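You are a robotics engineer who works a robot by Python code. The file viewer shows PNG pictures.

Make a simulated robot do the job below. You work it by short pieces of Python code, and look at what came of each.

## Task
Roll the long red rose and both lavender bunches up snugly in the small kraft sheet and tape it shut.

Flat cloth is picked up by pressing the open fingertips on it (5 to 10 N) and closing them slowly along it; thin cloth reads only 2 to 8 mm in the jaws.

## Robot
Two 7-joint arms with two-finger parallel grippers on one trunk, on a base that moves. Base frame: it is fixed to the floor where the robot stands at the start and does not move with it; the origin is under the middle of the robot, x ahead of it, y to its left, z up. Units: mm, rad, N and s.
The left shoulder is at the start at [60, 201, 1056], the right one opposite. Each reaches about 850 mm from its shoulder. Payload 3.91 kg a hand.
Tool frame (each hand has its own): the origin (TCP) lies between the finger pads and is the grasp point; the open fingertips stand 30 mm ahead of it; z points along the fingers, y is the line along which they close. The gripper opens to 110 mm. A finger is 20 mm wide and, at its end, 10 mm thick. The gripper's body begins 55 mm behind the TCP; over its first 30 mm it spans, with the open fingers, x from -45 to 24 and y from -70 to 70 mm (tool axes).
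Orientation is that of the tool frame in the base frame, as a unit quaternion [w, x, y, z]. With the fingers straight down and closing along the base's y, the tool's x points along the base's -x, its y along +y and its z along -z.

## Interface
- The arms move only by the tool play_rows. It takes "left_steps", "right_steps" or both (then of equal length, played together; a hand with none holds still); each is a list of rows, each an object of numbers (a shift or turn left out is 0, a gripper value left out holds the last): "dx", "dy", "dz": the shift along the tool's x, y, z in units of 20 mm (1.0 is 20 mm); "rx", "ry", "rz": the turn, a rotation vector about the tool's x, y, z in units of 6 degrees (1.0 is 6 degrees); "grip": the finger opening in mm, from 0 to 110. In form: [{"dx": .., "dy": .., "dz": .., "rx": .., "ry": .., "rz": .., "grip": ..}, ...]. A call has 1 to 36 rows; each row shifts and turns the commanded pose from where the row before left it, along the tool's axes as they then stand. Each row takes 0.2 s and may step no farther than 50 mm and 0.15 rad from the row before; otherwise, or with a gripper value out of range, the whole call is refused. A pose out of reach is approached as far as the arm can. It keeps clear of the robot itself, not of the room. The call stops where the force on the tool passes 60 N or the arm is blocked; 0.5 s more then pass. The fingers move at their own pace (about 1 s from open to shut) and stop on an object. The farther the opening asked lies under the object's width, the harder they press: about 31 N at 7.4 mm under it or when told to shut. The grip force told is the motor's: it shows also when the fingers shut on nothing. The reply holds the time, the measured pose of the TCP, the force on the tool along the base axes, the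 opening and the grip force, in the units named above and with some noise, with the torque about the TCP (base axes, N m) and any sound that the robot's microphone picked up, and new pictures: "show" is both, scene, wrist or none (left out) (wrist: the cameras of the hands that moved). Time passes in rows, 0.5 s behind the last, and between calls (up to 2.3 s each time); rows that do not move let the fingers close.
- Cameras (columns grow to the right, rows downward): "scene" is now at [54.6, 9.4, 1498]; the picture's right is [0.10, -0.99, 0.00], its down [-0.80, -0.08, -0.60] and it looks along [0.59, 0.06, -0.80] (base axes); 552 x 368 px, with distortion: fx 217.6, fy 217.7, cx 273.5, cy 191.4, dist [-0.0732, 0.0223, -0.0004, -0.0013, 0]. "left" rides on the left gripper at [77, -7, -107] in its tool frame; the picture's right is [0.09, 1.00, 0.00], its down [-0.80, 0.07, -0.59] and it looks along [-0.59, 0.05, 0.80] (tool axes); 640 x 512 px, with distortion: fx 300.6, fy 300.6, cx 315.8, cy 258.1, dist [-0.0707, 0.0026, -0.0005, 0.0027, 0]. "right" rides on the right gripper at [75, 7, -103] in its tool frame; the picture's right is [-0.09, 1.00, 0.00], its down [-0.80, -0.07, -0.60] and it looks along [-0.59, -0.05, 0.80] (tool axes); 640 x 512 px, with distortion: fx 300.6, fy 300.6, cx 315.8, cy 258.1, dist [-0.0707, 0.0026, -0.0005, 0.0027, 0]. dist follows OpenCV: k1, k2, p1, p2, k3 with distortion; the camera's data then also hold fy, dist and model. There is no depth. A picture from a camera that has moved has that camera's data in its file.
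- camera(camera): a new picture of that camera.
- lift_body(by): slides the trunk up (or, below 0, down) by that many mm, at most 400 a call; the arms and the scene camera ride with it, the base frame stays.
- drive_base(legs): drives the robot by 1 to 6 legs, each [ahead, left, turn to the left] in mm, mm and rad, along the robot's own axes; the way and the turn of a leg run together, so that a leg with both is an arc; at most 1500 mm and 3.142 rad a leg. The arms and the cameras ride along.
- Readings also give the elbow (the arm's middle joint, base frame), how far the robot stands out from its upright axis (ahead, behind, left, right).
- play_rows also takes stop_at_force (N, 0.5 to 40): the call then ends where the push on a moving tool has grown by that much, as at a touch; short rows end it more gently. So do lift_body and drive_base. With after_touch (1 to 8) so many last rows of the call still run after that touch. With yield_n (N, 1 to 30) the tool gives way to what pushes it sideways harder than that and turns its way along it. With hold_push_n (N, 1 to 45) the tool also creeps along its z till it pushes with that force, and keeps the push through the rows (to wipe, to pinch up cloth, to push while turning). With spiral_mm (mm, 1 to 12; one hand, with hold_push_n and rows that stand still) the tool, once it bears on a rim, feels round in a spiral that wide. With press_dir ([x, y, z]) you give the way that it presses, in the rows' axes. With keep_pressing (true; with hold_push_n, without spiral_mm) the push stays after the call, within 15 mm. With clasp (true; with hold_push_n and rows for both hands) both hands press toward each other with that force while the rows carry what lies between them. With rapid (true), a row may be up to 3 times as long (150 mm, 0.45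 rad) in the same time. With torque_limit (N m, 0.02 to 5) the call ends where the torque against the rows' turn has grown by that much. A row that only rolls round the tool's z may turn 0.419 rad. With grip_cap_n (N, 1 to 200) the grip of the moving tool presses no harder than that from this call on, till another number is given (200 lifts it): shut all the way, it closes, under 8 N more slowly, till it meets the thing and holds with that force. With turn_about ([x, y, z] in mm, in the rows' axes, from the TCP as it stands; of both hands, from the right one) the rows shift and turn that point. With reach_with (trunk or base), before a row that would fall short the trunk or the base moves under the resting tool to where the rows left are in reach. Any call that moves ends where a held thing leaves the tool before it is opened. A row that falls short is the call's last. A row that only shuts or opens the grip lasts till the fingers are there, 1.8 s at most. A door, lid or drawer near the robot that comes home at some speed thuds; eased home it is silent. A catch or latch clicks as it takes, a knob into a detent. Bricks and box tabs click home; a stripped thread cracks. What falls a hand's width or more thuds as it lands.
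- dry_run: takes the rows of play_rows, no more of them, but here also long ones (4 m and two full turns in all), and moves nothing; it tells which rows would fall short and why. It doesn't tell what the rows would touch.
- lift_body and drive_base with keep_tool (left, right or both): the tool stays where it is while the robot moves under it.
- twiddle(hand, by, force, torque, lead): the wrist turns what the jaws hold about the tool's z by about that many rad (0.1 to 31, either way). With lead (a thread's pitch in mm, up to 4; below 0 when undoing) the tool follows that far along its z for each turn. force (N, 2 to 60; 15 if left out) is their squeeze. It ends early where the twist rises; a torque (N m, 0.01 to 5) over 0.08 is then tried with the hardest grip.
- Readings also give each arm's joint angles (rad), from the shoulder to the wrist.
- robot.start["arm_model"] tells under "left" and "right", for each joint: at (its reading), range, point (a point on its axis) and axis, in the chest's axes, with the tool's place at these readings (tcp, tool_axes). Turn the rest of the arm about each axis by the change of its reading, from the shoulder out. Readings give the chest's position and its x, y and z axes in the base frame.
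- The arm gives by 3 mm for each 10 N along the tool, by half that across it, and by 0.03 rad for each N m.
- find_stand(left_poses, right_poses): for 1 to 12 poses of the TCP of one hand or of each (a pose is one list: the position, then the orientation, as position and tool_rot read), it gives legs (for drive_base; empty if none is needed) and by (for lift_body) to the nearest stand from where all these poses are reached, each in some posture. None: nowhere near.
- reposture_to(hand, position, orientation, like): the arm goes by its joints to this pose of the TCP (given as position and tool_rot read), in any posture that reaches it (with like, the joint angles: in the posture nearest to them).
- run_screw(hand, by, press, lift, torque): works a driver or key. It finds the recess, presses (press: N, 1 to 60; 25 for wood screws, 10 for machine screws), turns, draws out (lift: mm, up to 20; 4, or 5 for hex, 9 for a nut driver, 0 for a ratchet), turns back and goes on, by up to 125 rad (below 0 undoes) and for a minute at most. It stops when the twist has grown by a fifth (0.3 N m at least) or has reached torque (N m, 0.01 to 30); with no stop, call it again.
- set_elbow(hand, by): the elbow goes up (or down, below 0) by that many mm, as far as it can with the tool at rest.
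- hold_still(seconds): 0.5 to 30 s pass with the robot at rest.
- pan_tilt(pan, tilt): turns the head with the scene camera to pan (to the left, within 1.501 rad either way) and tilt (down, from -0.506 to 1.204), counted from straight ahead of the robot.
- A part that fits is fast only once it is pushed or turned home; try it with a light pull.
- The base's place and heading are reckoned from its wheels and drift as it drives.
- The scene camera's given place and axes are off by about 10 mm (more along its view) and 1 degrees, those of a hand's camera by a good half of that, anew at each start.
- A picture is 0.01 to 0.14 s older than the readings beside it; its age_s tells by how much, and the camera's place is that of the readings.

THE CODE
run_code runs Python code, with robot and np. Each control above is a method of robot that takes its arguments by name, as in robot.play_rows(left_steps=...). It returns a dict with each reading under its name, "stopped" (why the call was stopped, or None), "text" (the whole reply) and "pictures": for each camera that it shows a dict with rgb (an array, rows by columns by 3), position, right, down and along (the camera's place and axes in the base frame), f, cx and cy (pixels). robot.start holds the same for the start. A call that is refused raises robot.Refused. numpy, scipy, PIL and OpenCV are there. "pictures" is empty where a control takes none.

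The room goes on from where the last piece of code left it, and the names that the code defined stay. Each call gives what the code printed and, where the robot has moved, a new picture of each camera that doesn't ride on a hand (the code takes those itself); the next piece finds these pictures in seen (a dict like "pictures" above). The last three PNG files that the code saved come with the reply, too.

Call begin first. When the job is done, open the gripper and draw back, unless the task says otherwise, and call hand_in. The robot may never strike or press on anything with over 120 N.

Request:
begin()

```text
The code runs in /workdir/runs/start0.
time_s: 0.0
left_position: [420.3, 305.2, 1101.7]
left_tool_rot: [-0.001, 0.0, 1.0, -0.001]
left_contact_force: [-0.2, 0.1, 0.2]
left_wrist_torque: [0.02, -0.01, -0.01]
left_opening: 109.9
left_gripper_force: 0.1
left_joint angles: [0.024, 0.154, -0.005, 1.621, -0.356, 1.368, 0.042]
left_elbow: [109.7, 315.1, 1369.7]
right_position: [372.5, -55.6, 1067.6]
right_tool_rot: [-0.001, 0.0, 1.0, 0.0]
right_contact_force: [-0.4, -0.3, -1.4]
right_wrist_torque: [-0.01, 0.0, 0.04]
right_opening: 109.8
right_gripper_force: 0.0
right_joint angles: [-0.597, 0.337, -0.002, 1.794, -0.305, 1.227, 0.73]
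right_elbow: [150.5, -252.1, 1377.5]
trunk travel left (down, up): [-500.0, 90.0]
robot x, y, heading: [-1.9, 0.2, 0.002]
stands out: [464.0, 287.0, 379.0, 321.0]
chest position: [2.0, 1.8, 1056.0]
chest axes: [[1.0, 0.0, -0.0014], [0.0, 1.0, -0.0005], [0.0014, 0.0005, 1.0]]
head pan, tilt: [0.105, 0.93]
at 0 s; pictures: scene
```

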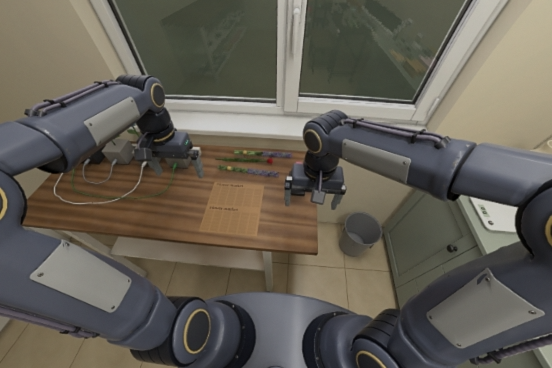

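```python
import numpy as np, cv2
from PIL import Image
print(robot.start.keys())
print(robot.start['text'] if 'text' in robot.start else '')
print(robot.start['arm_model'])
def save(p,name,s=1):
    im=Image.fromarray(p['rgb'])
    if s!=1: im=im.resize((int(im.width*s),int(im.height*s)),Image.LANCZOS)
    im.save(name)
for c in ['scene','left','right']:
    r=robot.camera(camera=c)
    p=r['pictures'][c]
    print({k:v for k,v in p.items() if k!='rgb'})
    save(p,c+'.png',2 if c!='scene' else 3)
```

```text
dict_keys(['stopped', 'text', 'time_s', 'left_position', 'left_tool_rot', 'left_contact_force', 'left_wrist_torque', 'left_opening', 'left_gripper_force', 'left_joint angles', 'left_elbow', 'right_position', 'right_tool_rot', 'right_contact_force', 'right_wrist_torque', 'right_opening', 'right_gripper_force', 'right_joint angles', 'right_elbow', 'trunk travel left (down, up)', 'robot x, y, heading', 'stands out', 'chest position', 'chest axes', 'head pan, tilt', 'pictures', 'arm_model'])
time_s: 0.0
left_position: [420.3, 305.2, 1101.7]
left_tool_rot: [-0.001, 0.0, 1.0, -0.001]
left_contact_force: [-0.2, 0.1, 0.2]
left_wrist_torque: [0.02, -0.01, -0.01]
left_opening: 109.9
left_gripper_force: 0.1
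left_joint angles: [0.024, 0.154, -0.005, 1.621, -0.356, 1.368, 0.042]
left_elbow: [109.7, 315.1, 1369.7]
right_position: [372.5, -55.6, 1067.6]
right_tool_rot: [-0.001, 0.0, 1.0, 0.0]
right_contact_force: [-0.4, -0.3, -1.4]
right_wrist_torque: [-0.01, 0.0, 0.04]
right_opening: 109.8
right_gripper_force: 0.0
right_joint angles: [-0.597, 0.337, -0.002, 1.794, -0.305, 1.227, 0.73]
right_elbow: [150.5, -252.1, 1377.5]
trunk travel left (down, up): [-500.0, 90.0]
robot x, y, heading: [-1.9, 0.2, 0.002]
stands out: [464.0, 287.0, 379.0, 321.0]
chest position: [2.0, 1.8, 1056.0]
chest axes: [[1.0, 0.0, -0.0014], [0.0, 1.0, -0.0005], [0.0014, 0.0005, 1.0]]
head pan, tilt: [0.105, 0.93]
{'left': {'at': [0.02513, 0.15341, -0.00611, 1.62089, -0.3564, 1.36869, 0.04136], 'range': [[-2.25147, 2.25147], [-1.46608, 2.05949], [-2.56563, 2.56563], [0.03491, 2.6529], [-2.86234, 2.86234], [-2.00713, 2.00713], [-3.00197, 3.00197]], 'point': [[58.7, 145.7, -150.8], [58.5, 200.9, 0.4], [73.8, 235.5, 94.5], [109.7, 316.4, 313.9], [207.5, 312.4, 294.0], [415.2, 303.8, 251.8], [415.3, 303.9, 181.8]], 'axis': [[-0.0014, 0.3424, 0.9396], [-0.0246, 0.9393, -0.3423], [-0.1515, -0.342, -0.9274], [-0.0306, 0.9394, -0.3414], [-0.9792, 0.0404, 0.199], [0.0413, 0.9991, 0.0006], [-0.0018, -0.0005, 1.0]], 'slides': [False, False, False, False, False, False, False], 'tcp': [415.6, 303.9, 46.8], 'tool_axes': [[-1.0, 0.0, -0.0018], [0.0, 1.0, 0.0005], [0.0018, 0.0005, -1.0]]}, 'right': {'at': [-0.5962, 0.3365, -0.00192, 1.79437, -0.30613, 1.22732, 0.72972], 'range': [[-2.25147, 2.25147], [-1.46608, 2.05949], [-2.56563, 2.56563], [0.03491, 2.6529], [-2.86234, 2.86234], [-2.00713, 2.00713], [-3.00197, 3.00197]], 'point': [[58.7, -146.7, -151.0], [58.5, -202.0, 0.2], [86.0, -217.2, 96.6], [150.4, -252.6, 321.5],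 [220.5, -190.0, 288.1], [369.6, -56.8, 217.0], [369.7, -56.7, 147.0]], 'axis': [[0.0014, 0.3434, -0.9392], [-0.562, 0.7771, 0.2833], [0.2719, -0.15, 0.9506], [-0.5605, 0.7783, 0.2831], [0.7025, 0.6279, -0.3351], [-0.6666, 0.7454, -0.0009], [0.0019, 0.0006, -1.0]], 'slides': [False, False, False, False, False, False, False], 'tcp': [370.0, -56.6, 12.0], 'tool_axes': [[-1.0, 0.0001, -0.0019], [0.0001, 1.0, 0.0006], [0.0019, 0.0006, -1.0]]}}
{'position': array([  54.6,    9.4, 1498. ]), 'right': array([ 1.050e-01, -9.945e-01,  4.000e-04]), 'down': array([-0.7977, -0.0844, -0.5971]), 'along': array([ 0.5938,  0.0624, -0.8022]), 'f': 217.6, 'cx': 273.5, 'cy': 191.4, 'fy': 217.7, 'dist': array([-0.0732,  0.0223, -0.0004, -0.0013,  0.    ]), 'model': 'radial', 'age_s': 0.031}
{'position': array([ 341.4,  298.7, 1208.1]), 'right': array([-0.0886,  0.996 , -0.0018]), 'down': array([0.8012, 0.0724, 0.5939]), 'along': array([ 0.5917,  0.0512, -0.8046]), 'f': 300.6, 'cx': 315.8, 'cy': 258.1, 'fy': 300.6, 'dist': array([-0.0707,  0.0026, -0.0005,  0.0027,  0.    ]), 'model': 'radial', 'age_s': 0.038}
{'position': array([ 298.3,  -48.9, 1170.4]), 'right': array([ 8.88e-02,  9.96e-01, -8.00e-04]), 'down': array([ 0.8011, -0.0711,  0.5943]), 'along': array([ 0.5919, -0.0534, -0.8042]), 'f': 300.6, 'cx': 315.8, 'cy': 258.1, 'fy': 300.6, 'dist': array([-0.0707,  0.0026, -0.0005,  0.0027,  0.    ]), 'model': 'radial', 'age_s': 0.017}
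at 0 s; pictures: scene.png, left.png, right.png
```

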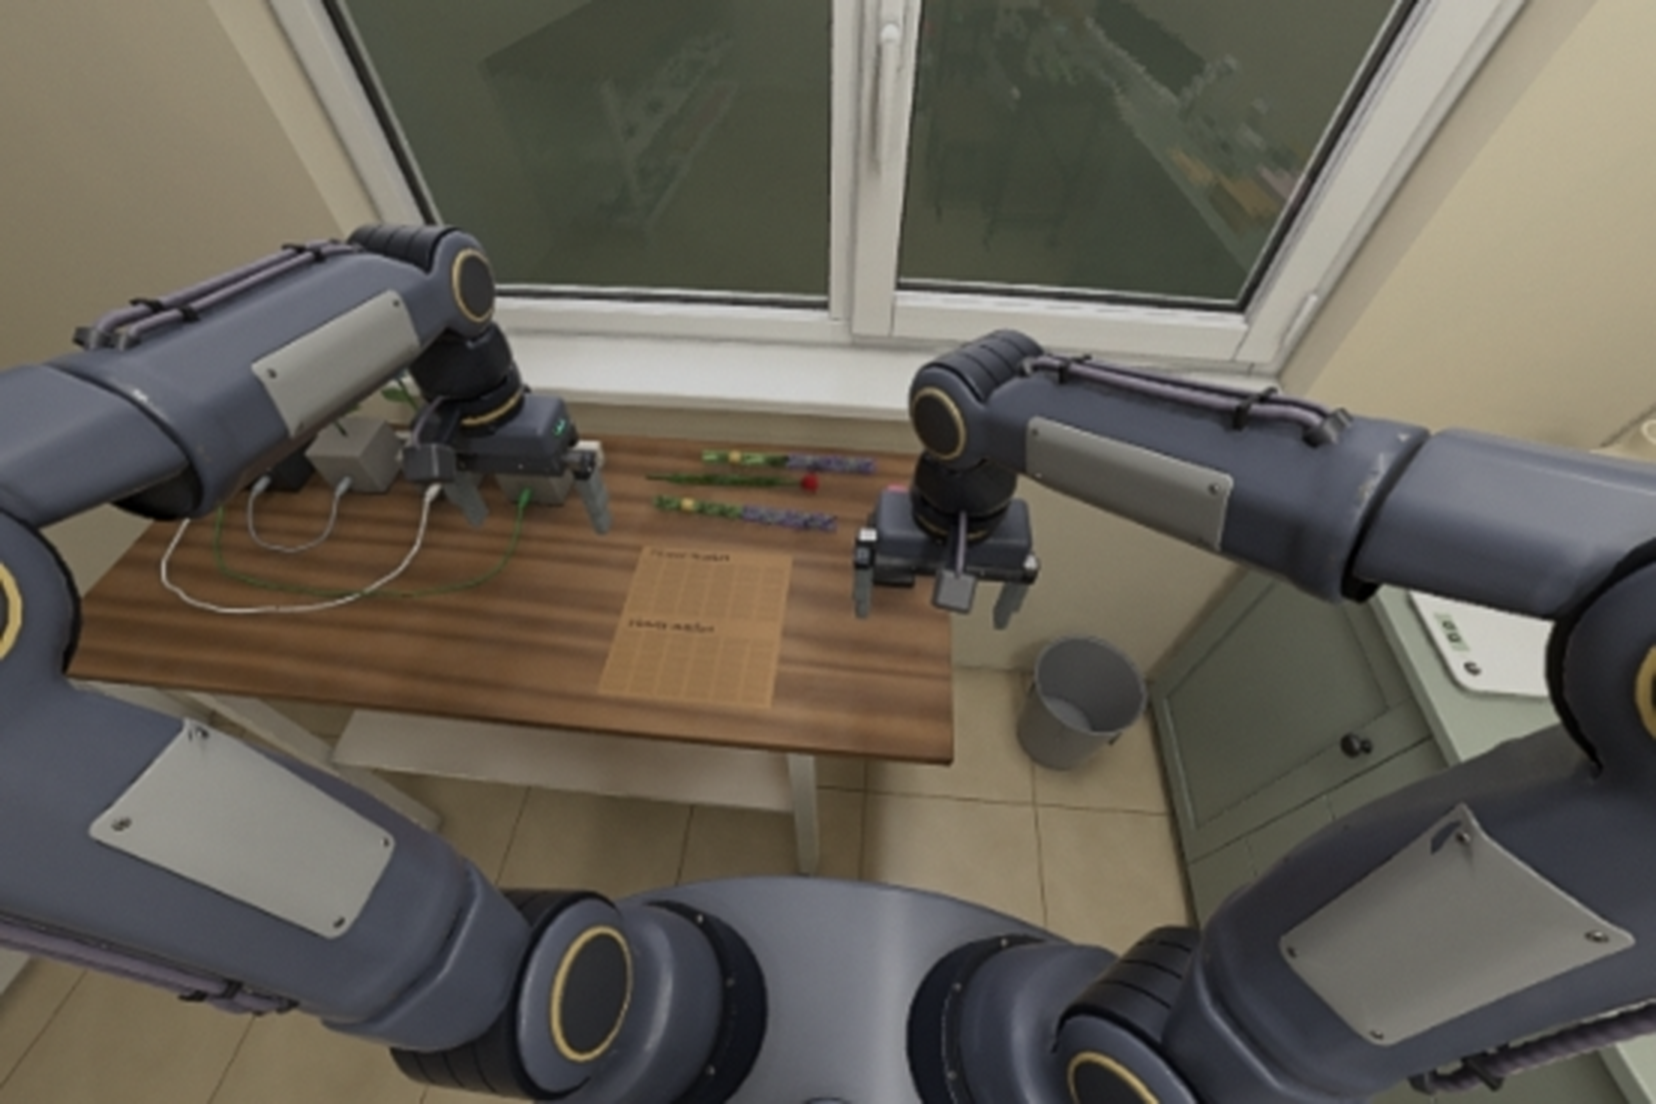

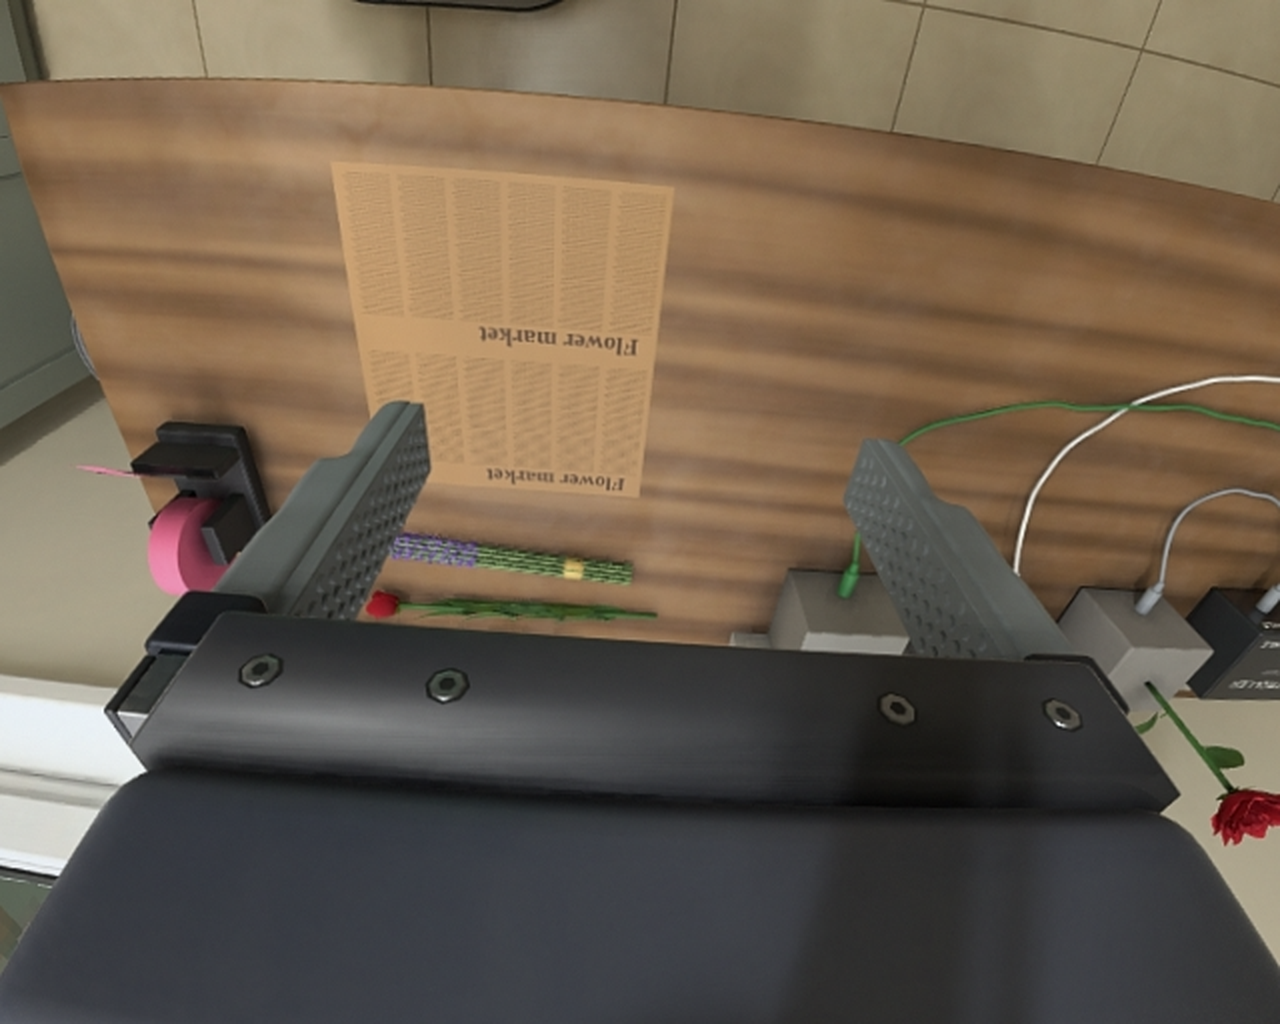

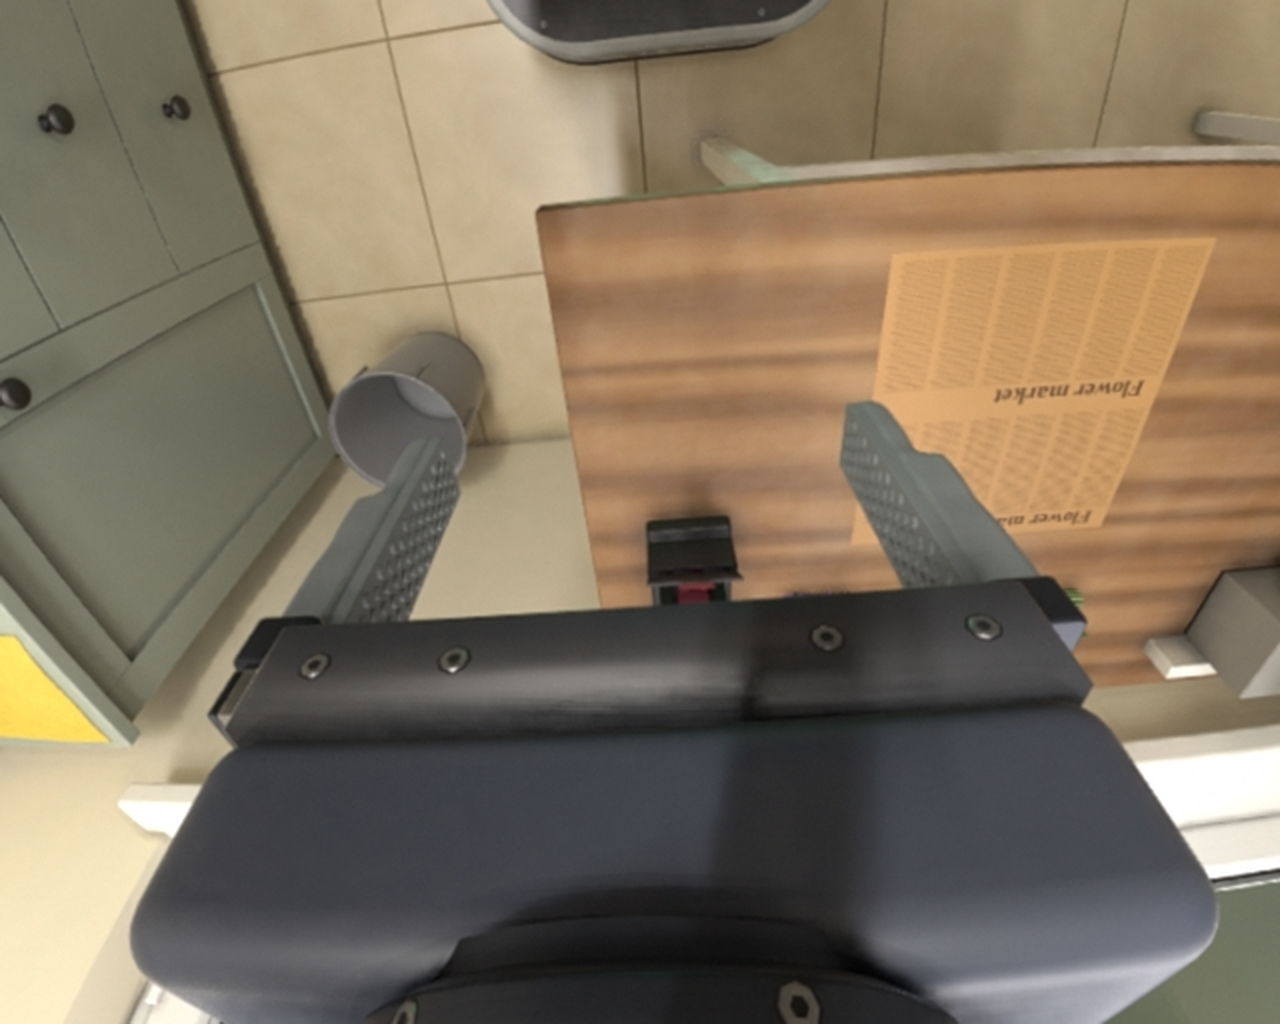

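```python
from scipy.spatial.transform import Rotation as Rot, Slerp
def K(p): return np.array([[p['f'],0,p['cx']],[0,p['fy'],p['cy']],[0,0,1]])
def Rc(p):
    M=np.array([p['right'],p['down'],p['along']]).T
    u,s,vt=np.linalg.svd(M); return u@vt
def ray(p,uv):
    n=cv2.undistortPointsIter(np.array([[uv]],float),K(p),p['dist'],None,None,(3,50,1e-9))[0,0]
    d=Rc(p)@np.array([n[0],n[1],1]); return d/np.linalg.norm(d)
def onz(p,uv,z):
    d=ray(p,uv); o=p['position']; return o+d*(z-o[2])/d[2]
def proj(p,X):
    X=np.atleast_2d(np.array(X,float))
    c=(X-p['position'])@Rc(p)
    return cv2.projectPoints(c,np.zeros(3),np.zeros(3),K(p),p['dist'])[0][:,0]
def tri(obs):
    A=np.zeros((3,3));b=np.zeros(3)
    for p,uv in obs:
        d=ray(p,uv);M=np.eye(3)-np.outer(d,d);A+=M;b+=M@p['position']
    X=np.linalg.solve(A,b)
    return X.round(1),[round(float(np.linalg.norm(np.cross(X-p['position'],ray(p,uv)))),1) for p,uv in obs]
def cam(c): return robot.camera(camera=c)['pictures'][c]
def crop(p,name,box,s=4):
    im=Image.fromarray(p['rgb']).crop(box)
    im.resize((int(im.width*s),int(im.height*s)),Image.BICUBIC).save(name)
S0,L0,R0=cam('scene'),cam('left'),cam('right')
def h(u,v,s=2): return ((u+.5)/s-.5,(v+.5)/s-.5)
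print(tri([(L0,h(332,162)),(R0,h(891,254)),(S0,h(771,708,3))]))
print(tri([(L0,h(674,187)),(R0,h(1216,238)),(S0,h(598,693,3))]))
print(tri([(L0,h(639,497)),(R0,h(1102,526)),(S0,h(641,546,3))]))
print(tri([(R0,h(851,544)),(S0,h(793,552,3))]))
print(tri([(L0,h(332,162)),(R0,h(891,254))]))
print(tri([(L0,h(674,187)),(R0,h(1216,238))]))
print(tri([(L0,h(639,497)),(R0,h(1102,526))]))
print(tri([(R0,h(538,209)),(S0,h(951,763,3))]))
```

```text
(array([394.8, 106. , 768.4]), [1.5, 5.7, 5.7])
(array([395.5, 330.1, 760.1]), [0.5, 7.2, 7.1])
(array([635.1, 332.3, 767.4]), [6.9, 5.1, 12.0])
(array([636.7, 110.8, 767.4]), [3.5, 3.5])
(array([396.7, 106. , 773.4]), [2.5, 2.5])
(array([397.4, 329.6, 767. ]), [3.0, 3.0])
(array([639.5, 330.7, 771.3]), [0.9, 0.9])
(array([ 363.7, -121.2,  711.2]), [0.4, 0.4])
at 0 s; pictures: none, as the robot has not moved
```

```python
def q2R(q): return Rot.from_quat([q[1],q[2],q[3],q[0]]).as_matrix()
def R2q(R):
    x,y,z,w=Rot.from_matrix(R).as_quat(); return [float(w),float(x),float(y),float(z)]
ST={'r':robot.start}
def upd(r):
    ST['r']=r; return r
def pose(hd):
    r=ST['r']; return np.array(r[hd+'_position'],float),q2R(r[hd+'_tool_rot'])
def rep(r=None,hands=('left','right')):
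    r=r or ST['r']
    for hd in hands:
        R=q2R(r[hd+'_tool_rot'])
        print(hd,'p',np.round(r[hd+'_position'],1),'z',R[:,2].round(2),'y',R[:,1].round(2),'F',r[hd+'_contact_force'],'open',r[hd+'_opening'],'gf',r[hd+'_gripper_force'])
    if r.get('stopped'): print('STOPPED',r['stopped'])
    for l in r['text'].split('\n'):
        if 'sound' in l.lower() or 'hear' in l.lower() or 'short' in l.lower(): print('  >>',l)
RD=np.array([[-1,0,0],[0,1,0],[0,0,-1.]])
def Rz(a): return Rot.from_euler('z',a,degrees=True).as_matrix()
def Ry(a): return Rot.from_euler('y',a,degrees=True).as_matrix()
def Rx(a): return Rot.from_euler('x',a,degrees=True).as_matrix()
def step(p0,R0_,p1,R1):
    d=R0_.T@(np.array(p1)-p0)/20
    w=Rot.from_matrix(R0_.T@R1).as_rotvec()/np.radians(6)
    return dict(dx=float(d[0]),dy=float(d[1]),dz=float(d[2]),rx=float(w[0]),ry=float(w[1]),rz=float(w[2]))
def interp(p0,R0_,p1,R1,n):
    w=Rot.from_matrix(R0_.T@R1).as_rotvec()
    return [(p0+(np.array(p1,float)-p0)*k/n,R0_@Rot.from_rotvec(w*k/n).as_matrix()) for k in range(1,n+1)]
def nsteps(p0,R0_,p1,R1,v,w):
    return max(1,int(np.ceil(np.linalg.norm(np.array(p1)-p0)/v)),int(np.ceil(np.linalg.norm(Rot.from_matrix(R0_.T@R1).as_rotvec())/w)))
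def rows_from(p0,R0_,poses):
    rows=[]
    for p,R in poses:
        rows.append(step(p0,R0_,p,R)); p0,R0_=np.array(p,float),R
    return rows
def play(L=None,R=None,**kw):
    n=len(L or R); r=None
    for i in range(0,n,36):
        a={}
        if L: a['left_steps']=L[i:i+36]
        if R: a['right_steps']=R[i:i+36]
        r=upd(robot.play_rows(**a,**kw))
        if r['stopped']: break
    return r
def play1(hd,rows,**kw): return play(L=rows,**kw) if hd=='left' else play(R=rows,**kw)
def plan(hd,p1=None,R1=None,v=25,w=0.1,n=None):
    p0,R0_=pose(hd)
    p1=p0 if p1 is None else np.array(p1,float); R1=R0_ if R1 is None else R1
    n=n or nsteps(p0,R0_,p1,R1,v,w)
    return rows_from(p0,R0_,interp(p0,R0_,p1,R1,n))
def move(hd,p1=None,R1=None,grip=None,v=25,w=0.1,quiet=False,**kw):
    rows=plan(hd,p1,R1,v,w)
    if grip is not None: rows[0]['grip']=grip
    r=play1(hd,rows,**kw)
    if not quiet: rep(r,(hd,))
    return r
def move2(pl,Rl,pr,Rr,gl=None,gr=None,v=25,w=0.1,**kw):
    n=max(len(plan('left',pl,Rl,v,w)),len(plan('right',pr,Rr,v,w)))
    L=plan('left',pl,Rl,n=n);R=plan('right',pr,Rr,n=n)
    if gl is not None: L[0]['grip']=gl
    if gr is not None: R[0]['grip']=gr
    r=play(L,R,**kw); rep(r); return r
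def grip(hd,g,**kw):
    r=play1(hd,[{'grip':g}],**kw); rep(r,(hd,)); return r
def dry(hd,p1,R1):
    p0,R0_=pose(hd)
    r=robot.dry_run(**{hd+'_steps':rows_from(p0,R0_,interp(p0,R0_,p1,R1,min(30,nsteps(p0,R0_,p1,R1,40,.14))))})
    print(r['text'])
move2([640,260,1000],RD,[640,-60,1020],RD)
L1,R1=cam('left'),cam('right')
save(L1,'left.png',2);save(R1,'right.png',2)
print(ST['r']['text'])
```

```text
left p [ 638.5  260.2 1001.4] z [-0. -0. -1.] y [-0.  1. -0.] F [-0.1, 0.3, -0.1] open 109.9 gf 0.0
right p [ 639.4  -59.9 1021.3] z [-0.  0. -1.] y [0. 1. 0.] F [-0.1, -0.1, 0.1] open 109.8 gf 0.0
time_s: 3.4
left_position: [638.5, 260.2, 1001.4]
left_tool_rot: [-0.001, 0.0, 1.0, -0.002]
left_contact_force: [-0.1, 0.3, -0.1]
left_wrist_torque: [0.01, 0.0, 0.02]
left_opening: 109.9
left_gripper_force: 0.0
left_joint angles: [0.0, 0.909, -0.007, 0.806, -0.347, 1.431, 0.044]
left_elbow: [325.9, 276.0, 1250.0]
right_position: [639.4, -59.9, 1021.3]
right_tool_rot: [-0.001, 0.0, 1.0, 0.0]
right_contact_force: [-0.1, -0.1, 0.1]
right_wrist_torque: [0.02, -0.02, 0.01]
right_opening: 109.8
right_gripper_force: 0.0
right_joint angles: [-0.335, 1.082, -0.047, 0.637, -0.291, 1.534, 0.339]
right_elbow: [340.5, -161.8, 1238.4]
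left joints allow a turn about the tool's z of: [3.142, -3.142]
right joints allow a turn about the tool's z of: [2.793, -3.491]
trunk travel left (down, up): [-500.0, 90.0]
robot x, y, heading: [-1.9, 0.2, 0.002]
stands out: [687.0, 287.0, 338.0, 291.0]
chest position: [3.3, -0.1, 1056.3]
chest axes: [[1.0, 0.0, -0.0029], [0.0, 1.0, -0.0005], [0.0029, 0.0005, 1.0]]
head pan, tilt: [0.105, 0.93]
at 3 s; pictures: scene, left.png, right.png
```

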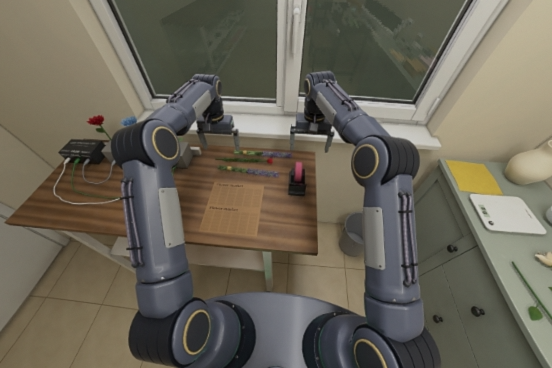

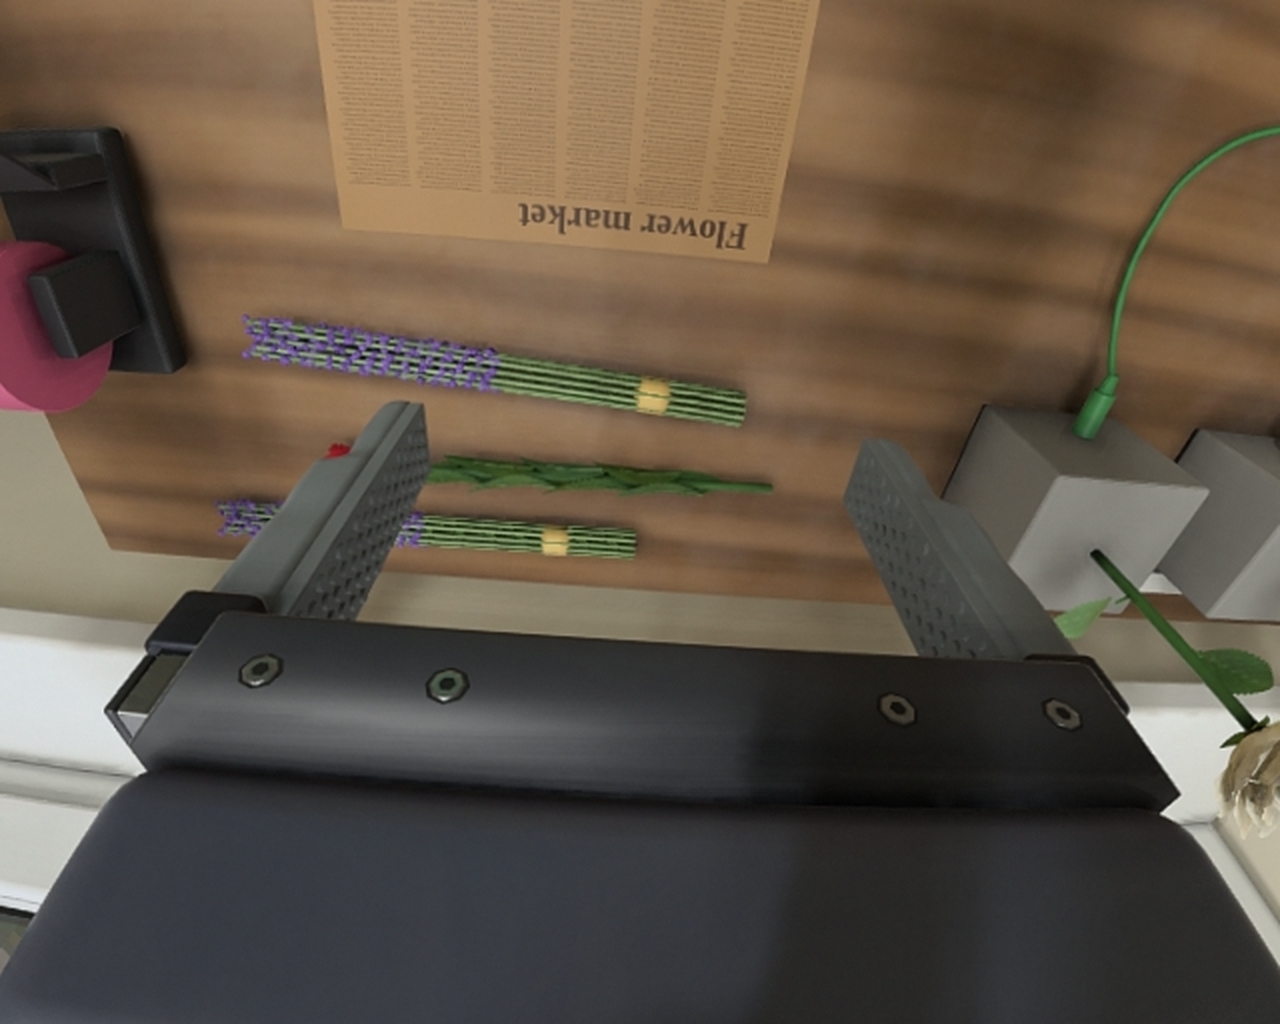

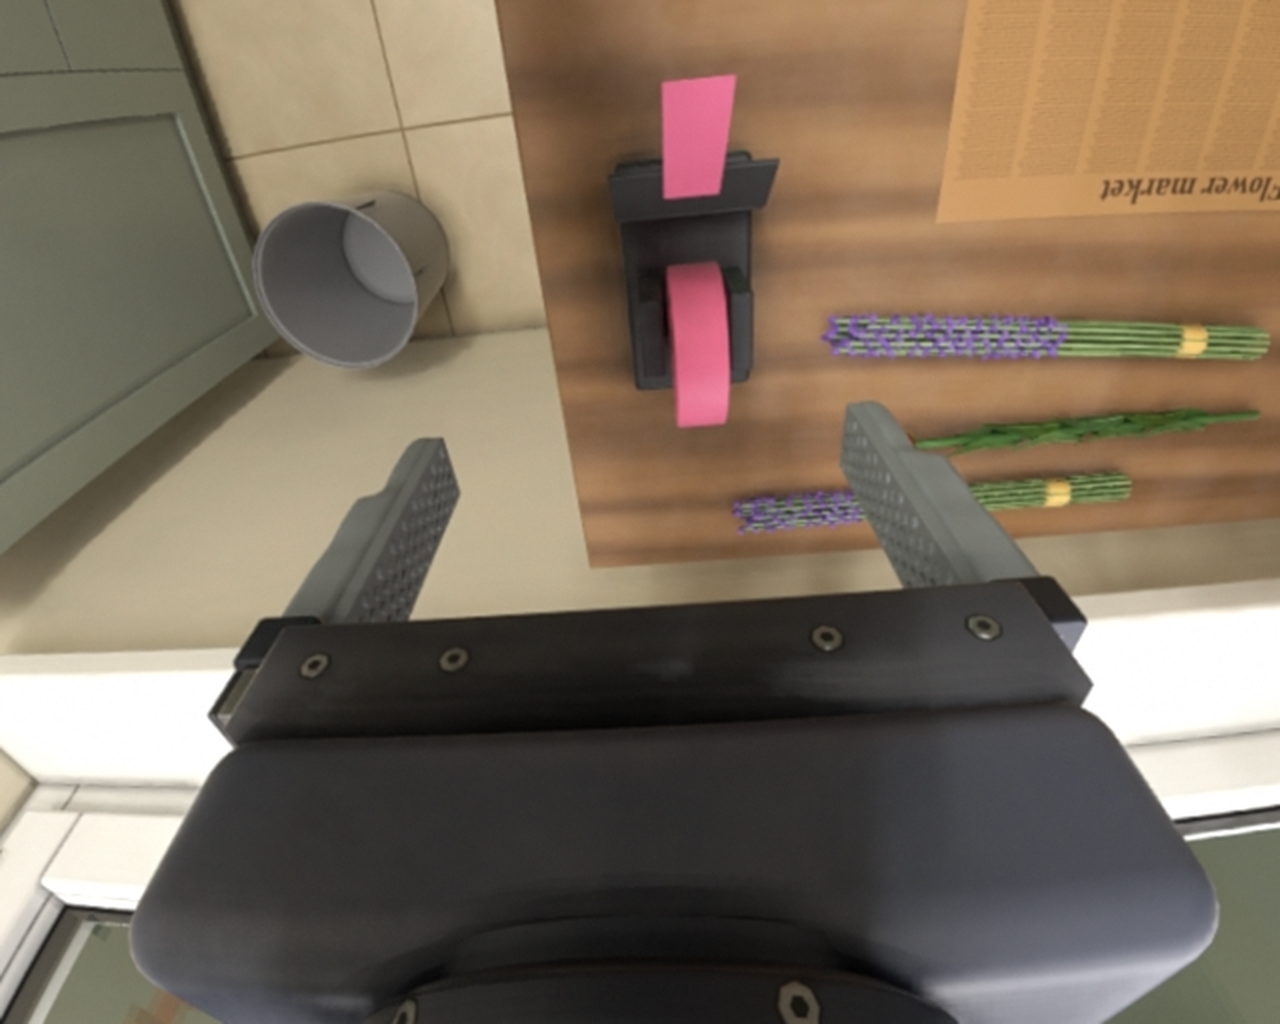

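```python
r=upd(robot.pan_tilt(pan=-1.1,tilt=0.8)); save(r['pictures']['scene'],'a.png',2.5)
r=upd(robot.pan_tilt(pan=1.0,tilt=0.7)); save(r['pictures']['scene'],'b.png',2.5)
r=upd(robot.pan_tilt(pan=0.25,tilt=0.93)); S1=r['pictures']['scene']; crop(S1,'c.png',(60,100,400,270),5)
```

```text
at 9 s; pictures: scene, a.png, b.png, c.png
```

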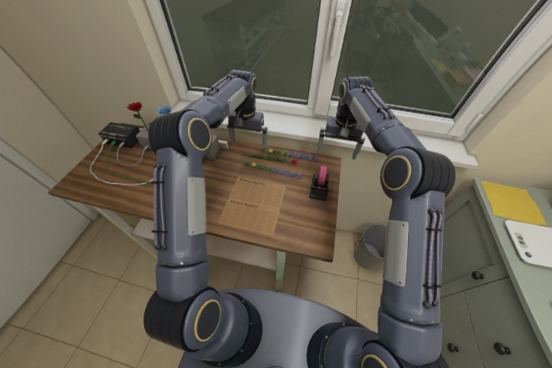

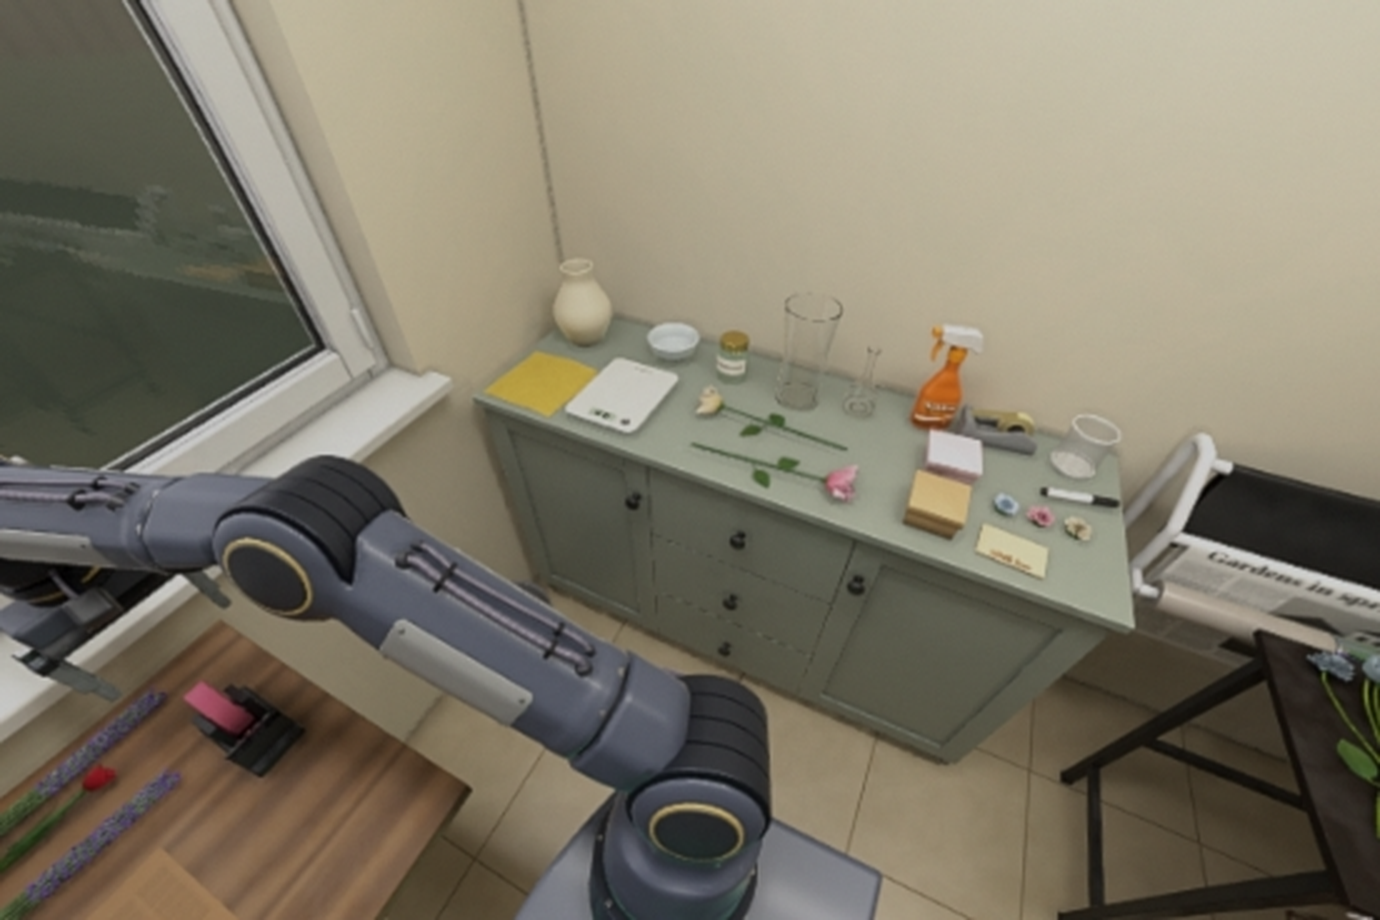

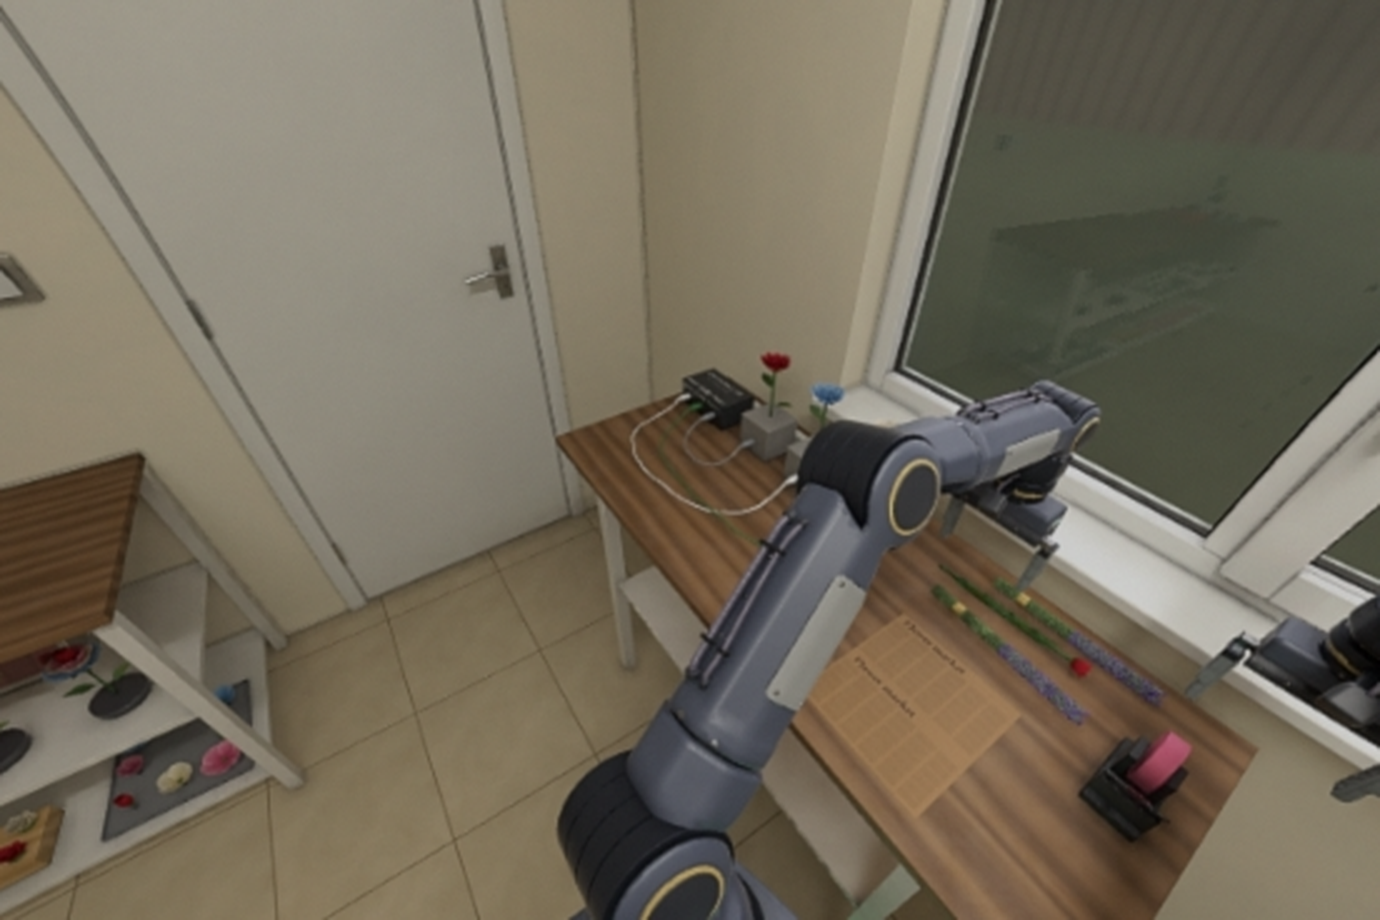

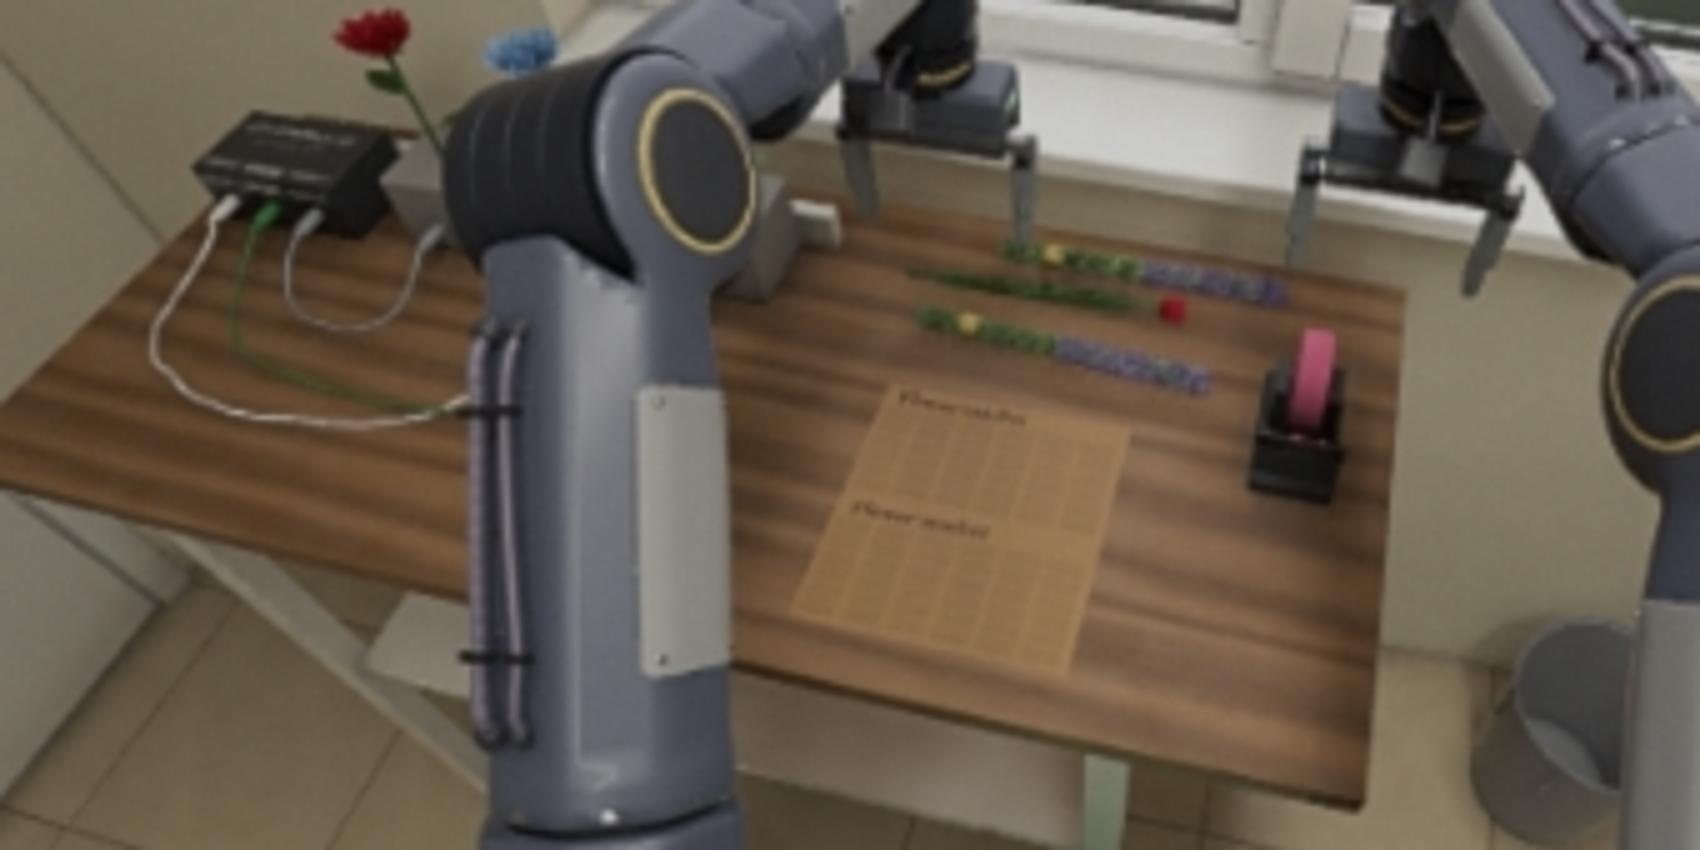

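```python
T=768
print('sheet far R',tri([(L1,h(342,229)),(R1,h(937,222)),(R0,h(851,544))]))
print('sheet far L',tri([(L1,h(769,263)),(L0,h(639,497)),(R0,h(1102,526))]))
print('lav1 band',tri([(L1,h(653,396)),(R1,h(1192,341)),(L0,h(573,569))]))
print('lav1 tip',tri([(L1,h(243,338)),(R1,h(824,336))]))
print('lav1 end',tri([(L1,h(745,409)),(R1,h(1269,343))]))
print('lav2 band',tri([(L1,h(555,542)),(R1,h(1057,492))]))
print('lav2 tip',tri([(L1,h(218,518)),(R1,h(733,516))]))
print('lav2 end',tri([(L1,h(636,544)),(R1,h(1131,487))]))
print('rose end',tri([(L1,h(773,488)),(R1,h(1259,414)),(L0,h(657,614))]))
print('rose head',onz(L0,h(381,604),T+14))
print('table far corner',tri([(L1,h(110,548)),(R1,h(590,567))]))
print('table near', onz(R0,h(538,209),T),onz(L0,h(600,97),T),onz(L0,h(1200,187),T),onz(L0,h(200,78),T))
crop(L0,'a.png',(20,190,160,310),8)
crop(R1,'b.png',(280,20,420,230),5)
```

```text
sheet far R (array([635.5, 106.3, 774.3]), [2.4, 3.2, 2.0])
sheet far L (array([635.3, 330.1, 775. ]), [3.4, 2.3, 2.6])
lav1 band (array([712.5, 276.4, 785.7]), [3.2, 2.2, 3.8])
lav1 tip (array([692.3,  44.1, 788.4]), [1.0, 1.0])
lav1 end (array([716.9, 334.9, 779.3]), [0.8, 0.8])
lav2 band (array([821.8, 222.8, 784.9]), [2.2, 2.2])
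lav2 tip (array([816.7,  -7.1, 792.6]), [1.9, 1.9])
lav2 end (array([821.9, 278.8, 782.8]), [0.8, 0.8])
rose end (array([774.1, 363. , 776. ]), [2.9, 3.2, 3.9])
rose head [786.42561823  83.42359554 782.        ]
table far corner (array([ 861.2, -112.5,  784. ]), [1.5, 1.5])
table near [ 355.63121995 -112.56979262  768.        ] [347.32094147 278.07092298 768.        ] [348.23934743 690.8497123  768.        ] [348.52544528  24.55993242 768.        ]
at 9 s; pictures: a.png, b.png
```

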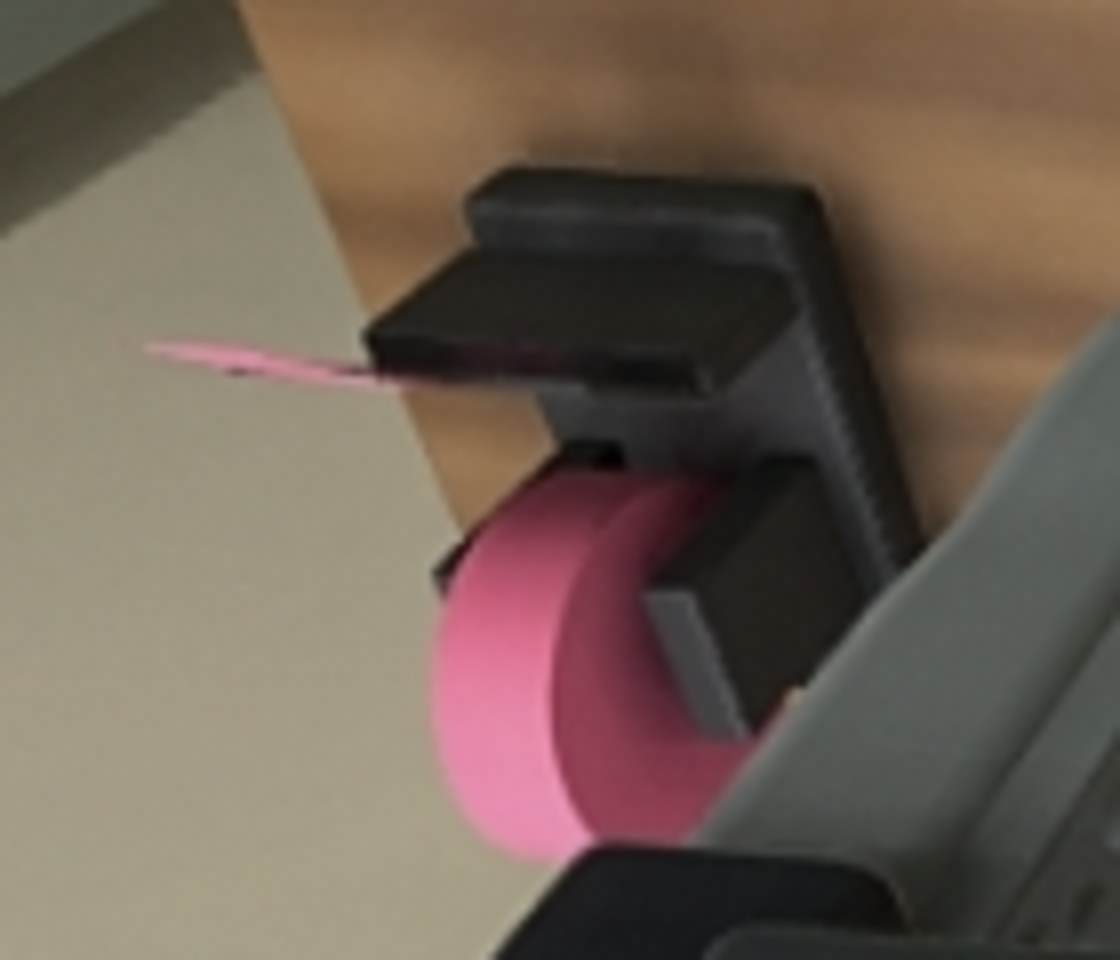

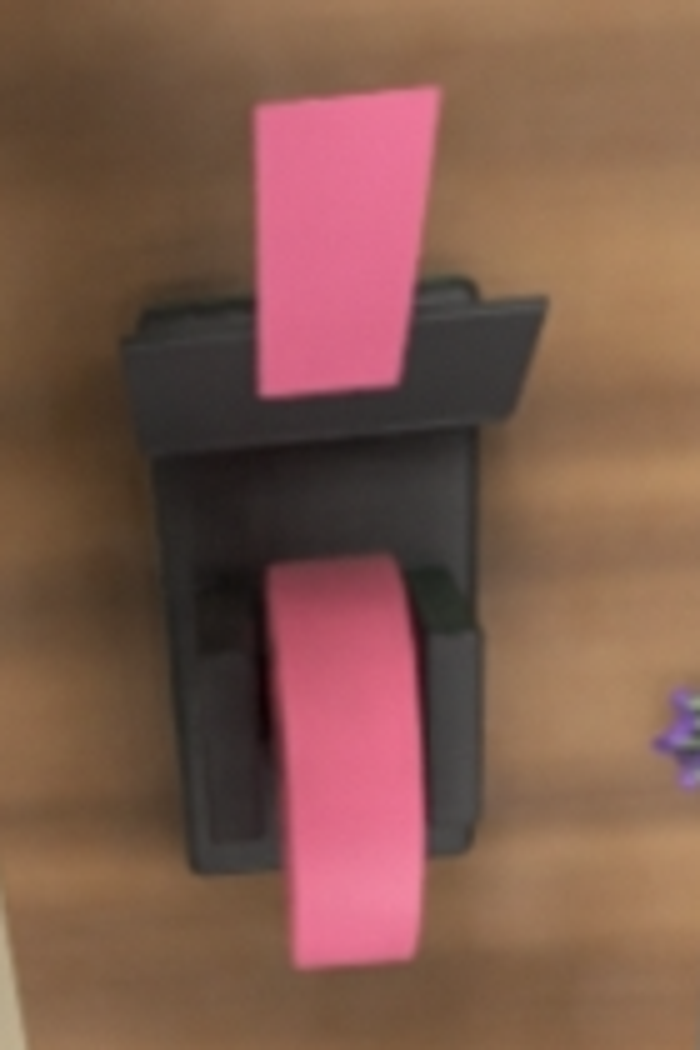

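```python
CAL={'left':[],'right':[]}
def camp(c):
    r=robot.camera(camera=c); p=r['pictures'][c]
    if c!='scene':
        pp,RR=pose(c); p['tp']=pp;p['tR']=RR
    return p
move2([480,420,900],RD,[480,10,900],RD,gl=20,gr=20)
L2,R2=camp('left'),camp('right')
move2([480,420,820],RD,[480,10,820],RD)
for hd,y in (('left',420),('right',10)):
    r=move(hd,[480,y,785],RD,v=1.5,stop_at_force=3)
    r=upd(robot.hold_still(seconds=1)); rep(r,(hd,))
    p,_=pose(hd); move(hd,p+[0,0,30],RD)
save(L2,'a.png',2);save(R2,'b.png',2)
```

```text
left p [479.3 420.9 899. ] z [ 0.    0.01 -1.  ] y [0.   1.   0.01] F [-0.1, -0.3, 0.0] open 20.2 gf 0.1
right p [480.3   9.7 896.8] z [ 0. -0. -1.] y [ 0.  1. -0.] F [0.7, -0.6, -0.5] open 20.0 gf 0.1
left p [479.2 419.4 821.4] z [ 0. -0. -1.] y [ 0.  1. -0.] F [-0.4, 0.0, 0.0] open 20.2 gf 0.0
right p [478.4  10.5 819.3] z [ 0.    0.01 -1.  ] y [-0.    1.    0.01] F [1.0, -0.1, 0.1] open 20.0 gf 0.0
left p [480.3 419.5 811.1] z [ 0. -0. -1.] y [ 0.  1. -0.] F [0.7, 1.0, 0.7] open 20.3 gf 0.1
STOPPED stopped in row 10 (left hand): the force on the tool changed by as much as was asked; the commanded pose now lies on the row's line, as far along as the tool got
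left p [480.3 419.3 811.2] z [ 0. -0. -1.] y [ 0.  1. -0.] F [-0.4, 0.3, -0.3] open 20.2 gf 0.3
left p [480.7 418.5 840.7] z [-0. -0. -1.] y [ 0.  1. -0.] F [-0.9, -0.9, 0.3] open 20.2 gf 0.1
right p [479.5  10.  810.5] z [ 0.    0.01 -1.  ] y [-0.    1.    0.01] F [-0.2, 0.3, 0.1] open 20.0 gf 0.1
STOPPED stopped in row 10 (right hand): the force on the tool changed by as much as was asked; the commanded pose now lies on the row's line, as far along as the tool got
right p [479.5  10.2 810.6] z [ 0.    0.01 -1.  ] y [-0.    1.    0.01] F [-0.1, 0.8, 0.4] open 20.0 gf 0.1
right p [480.2   9.7 840.3] z [-0. -0. -1.] y [ 0.  1. -0.] F [0.4, -0.3, -0.3] open 20.0 gf 0.0
at 22 s; pictures: scene, a.png, b.png
```

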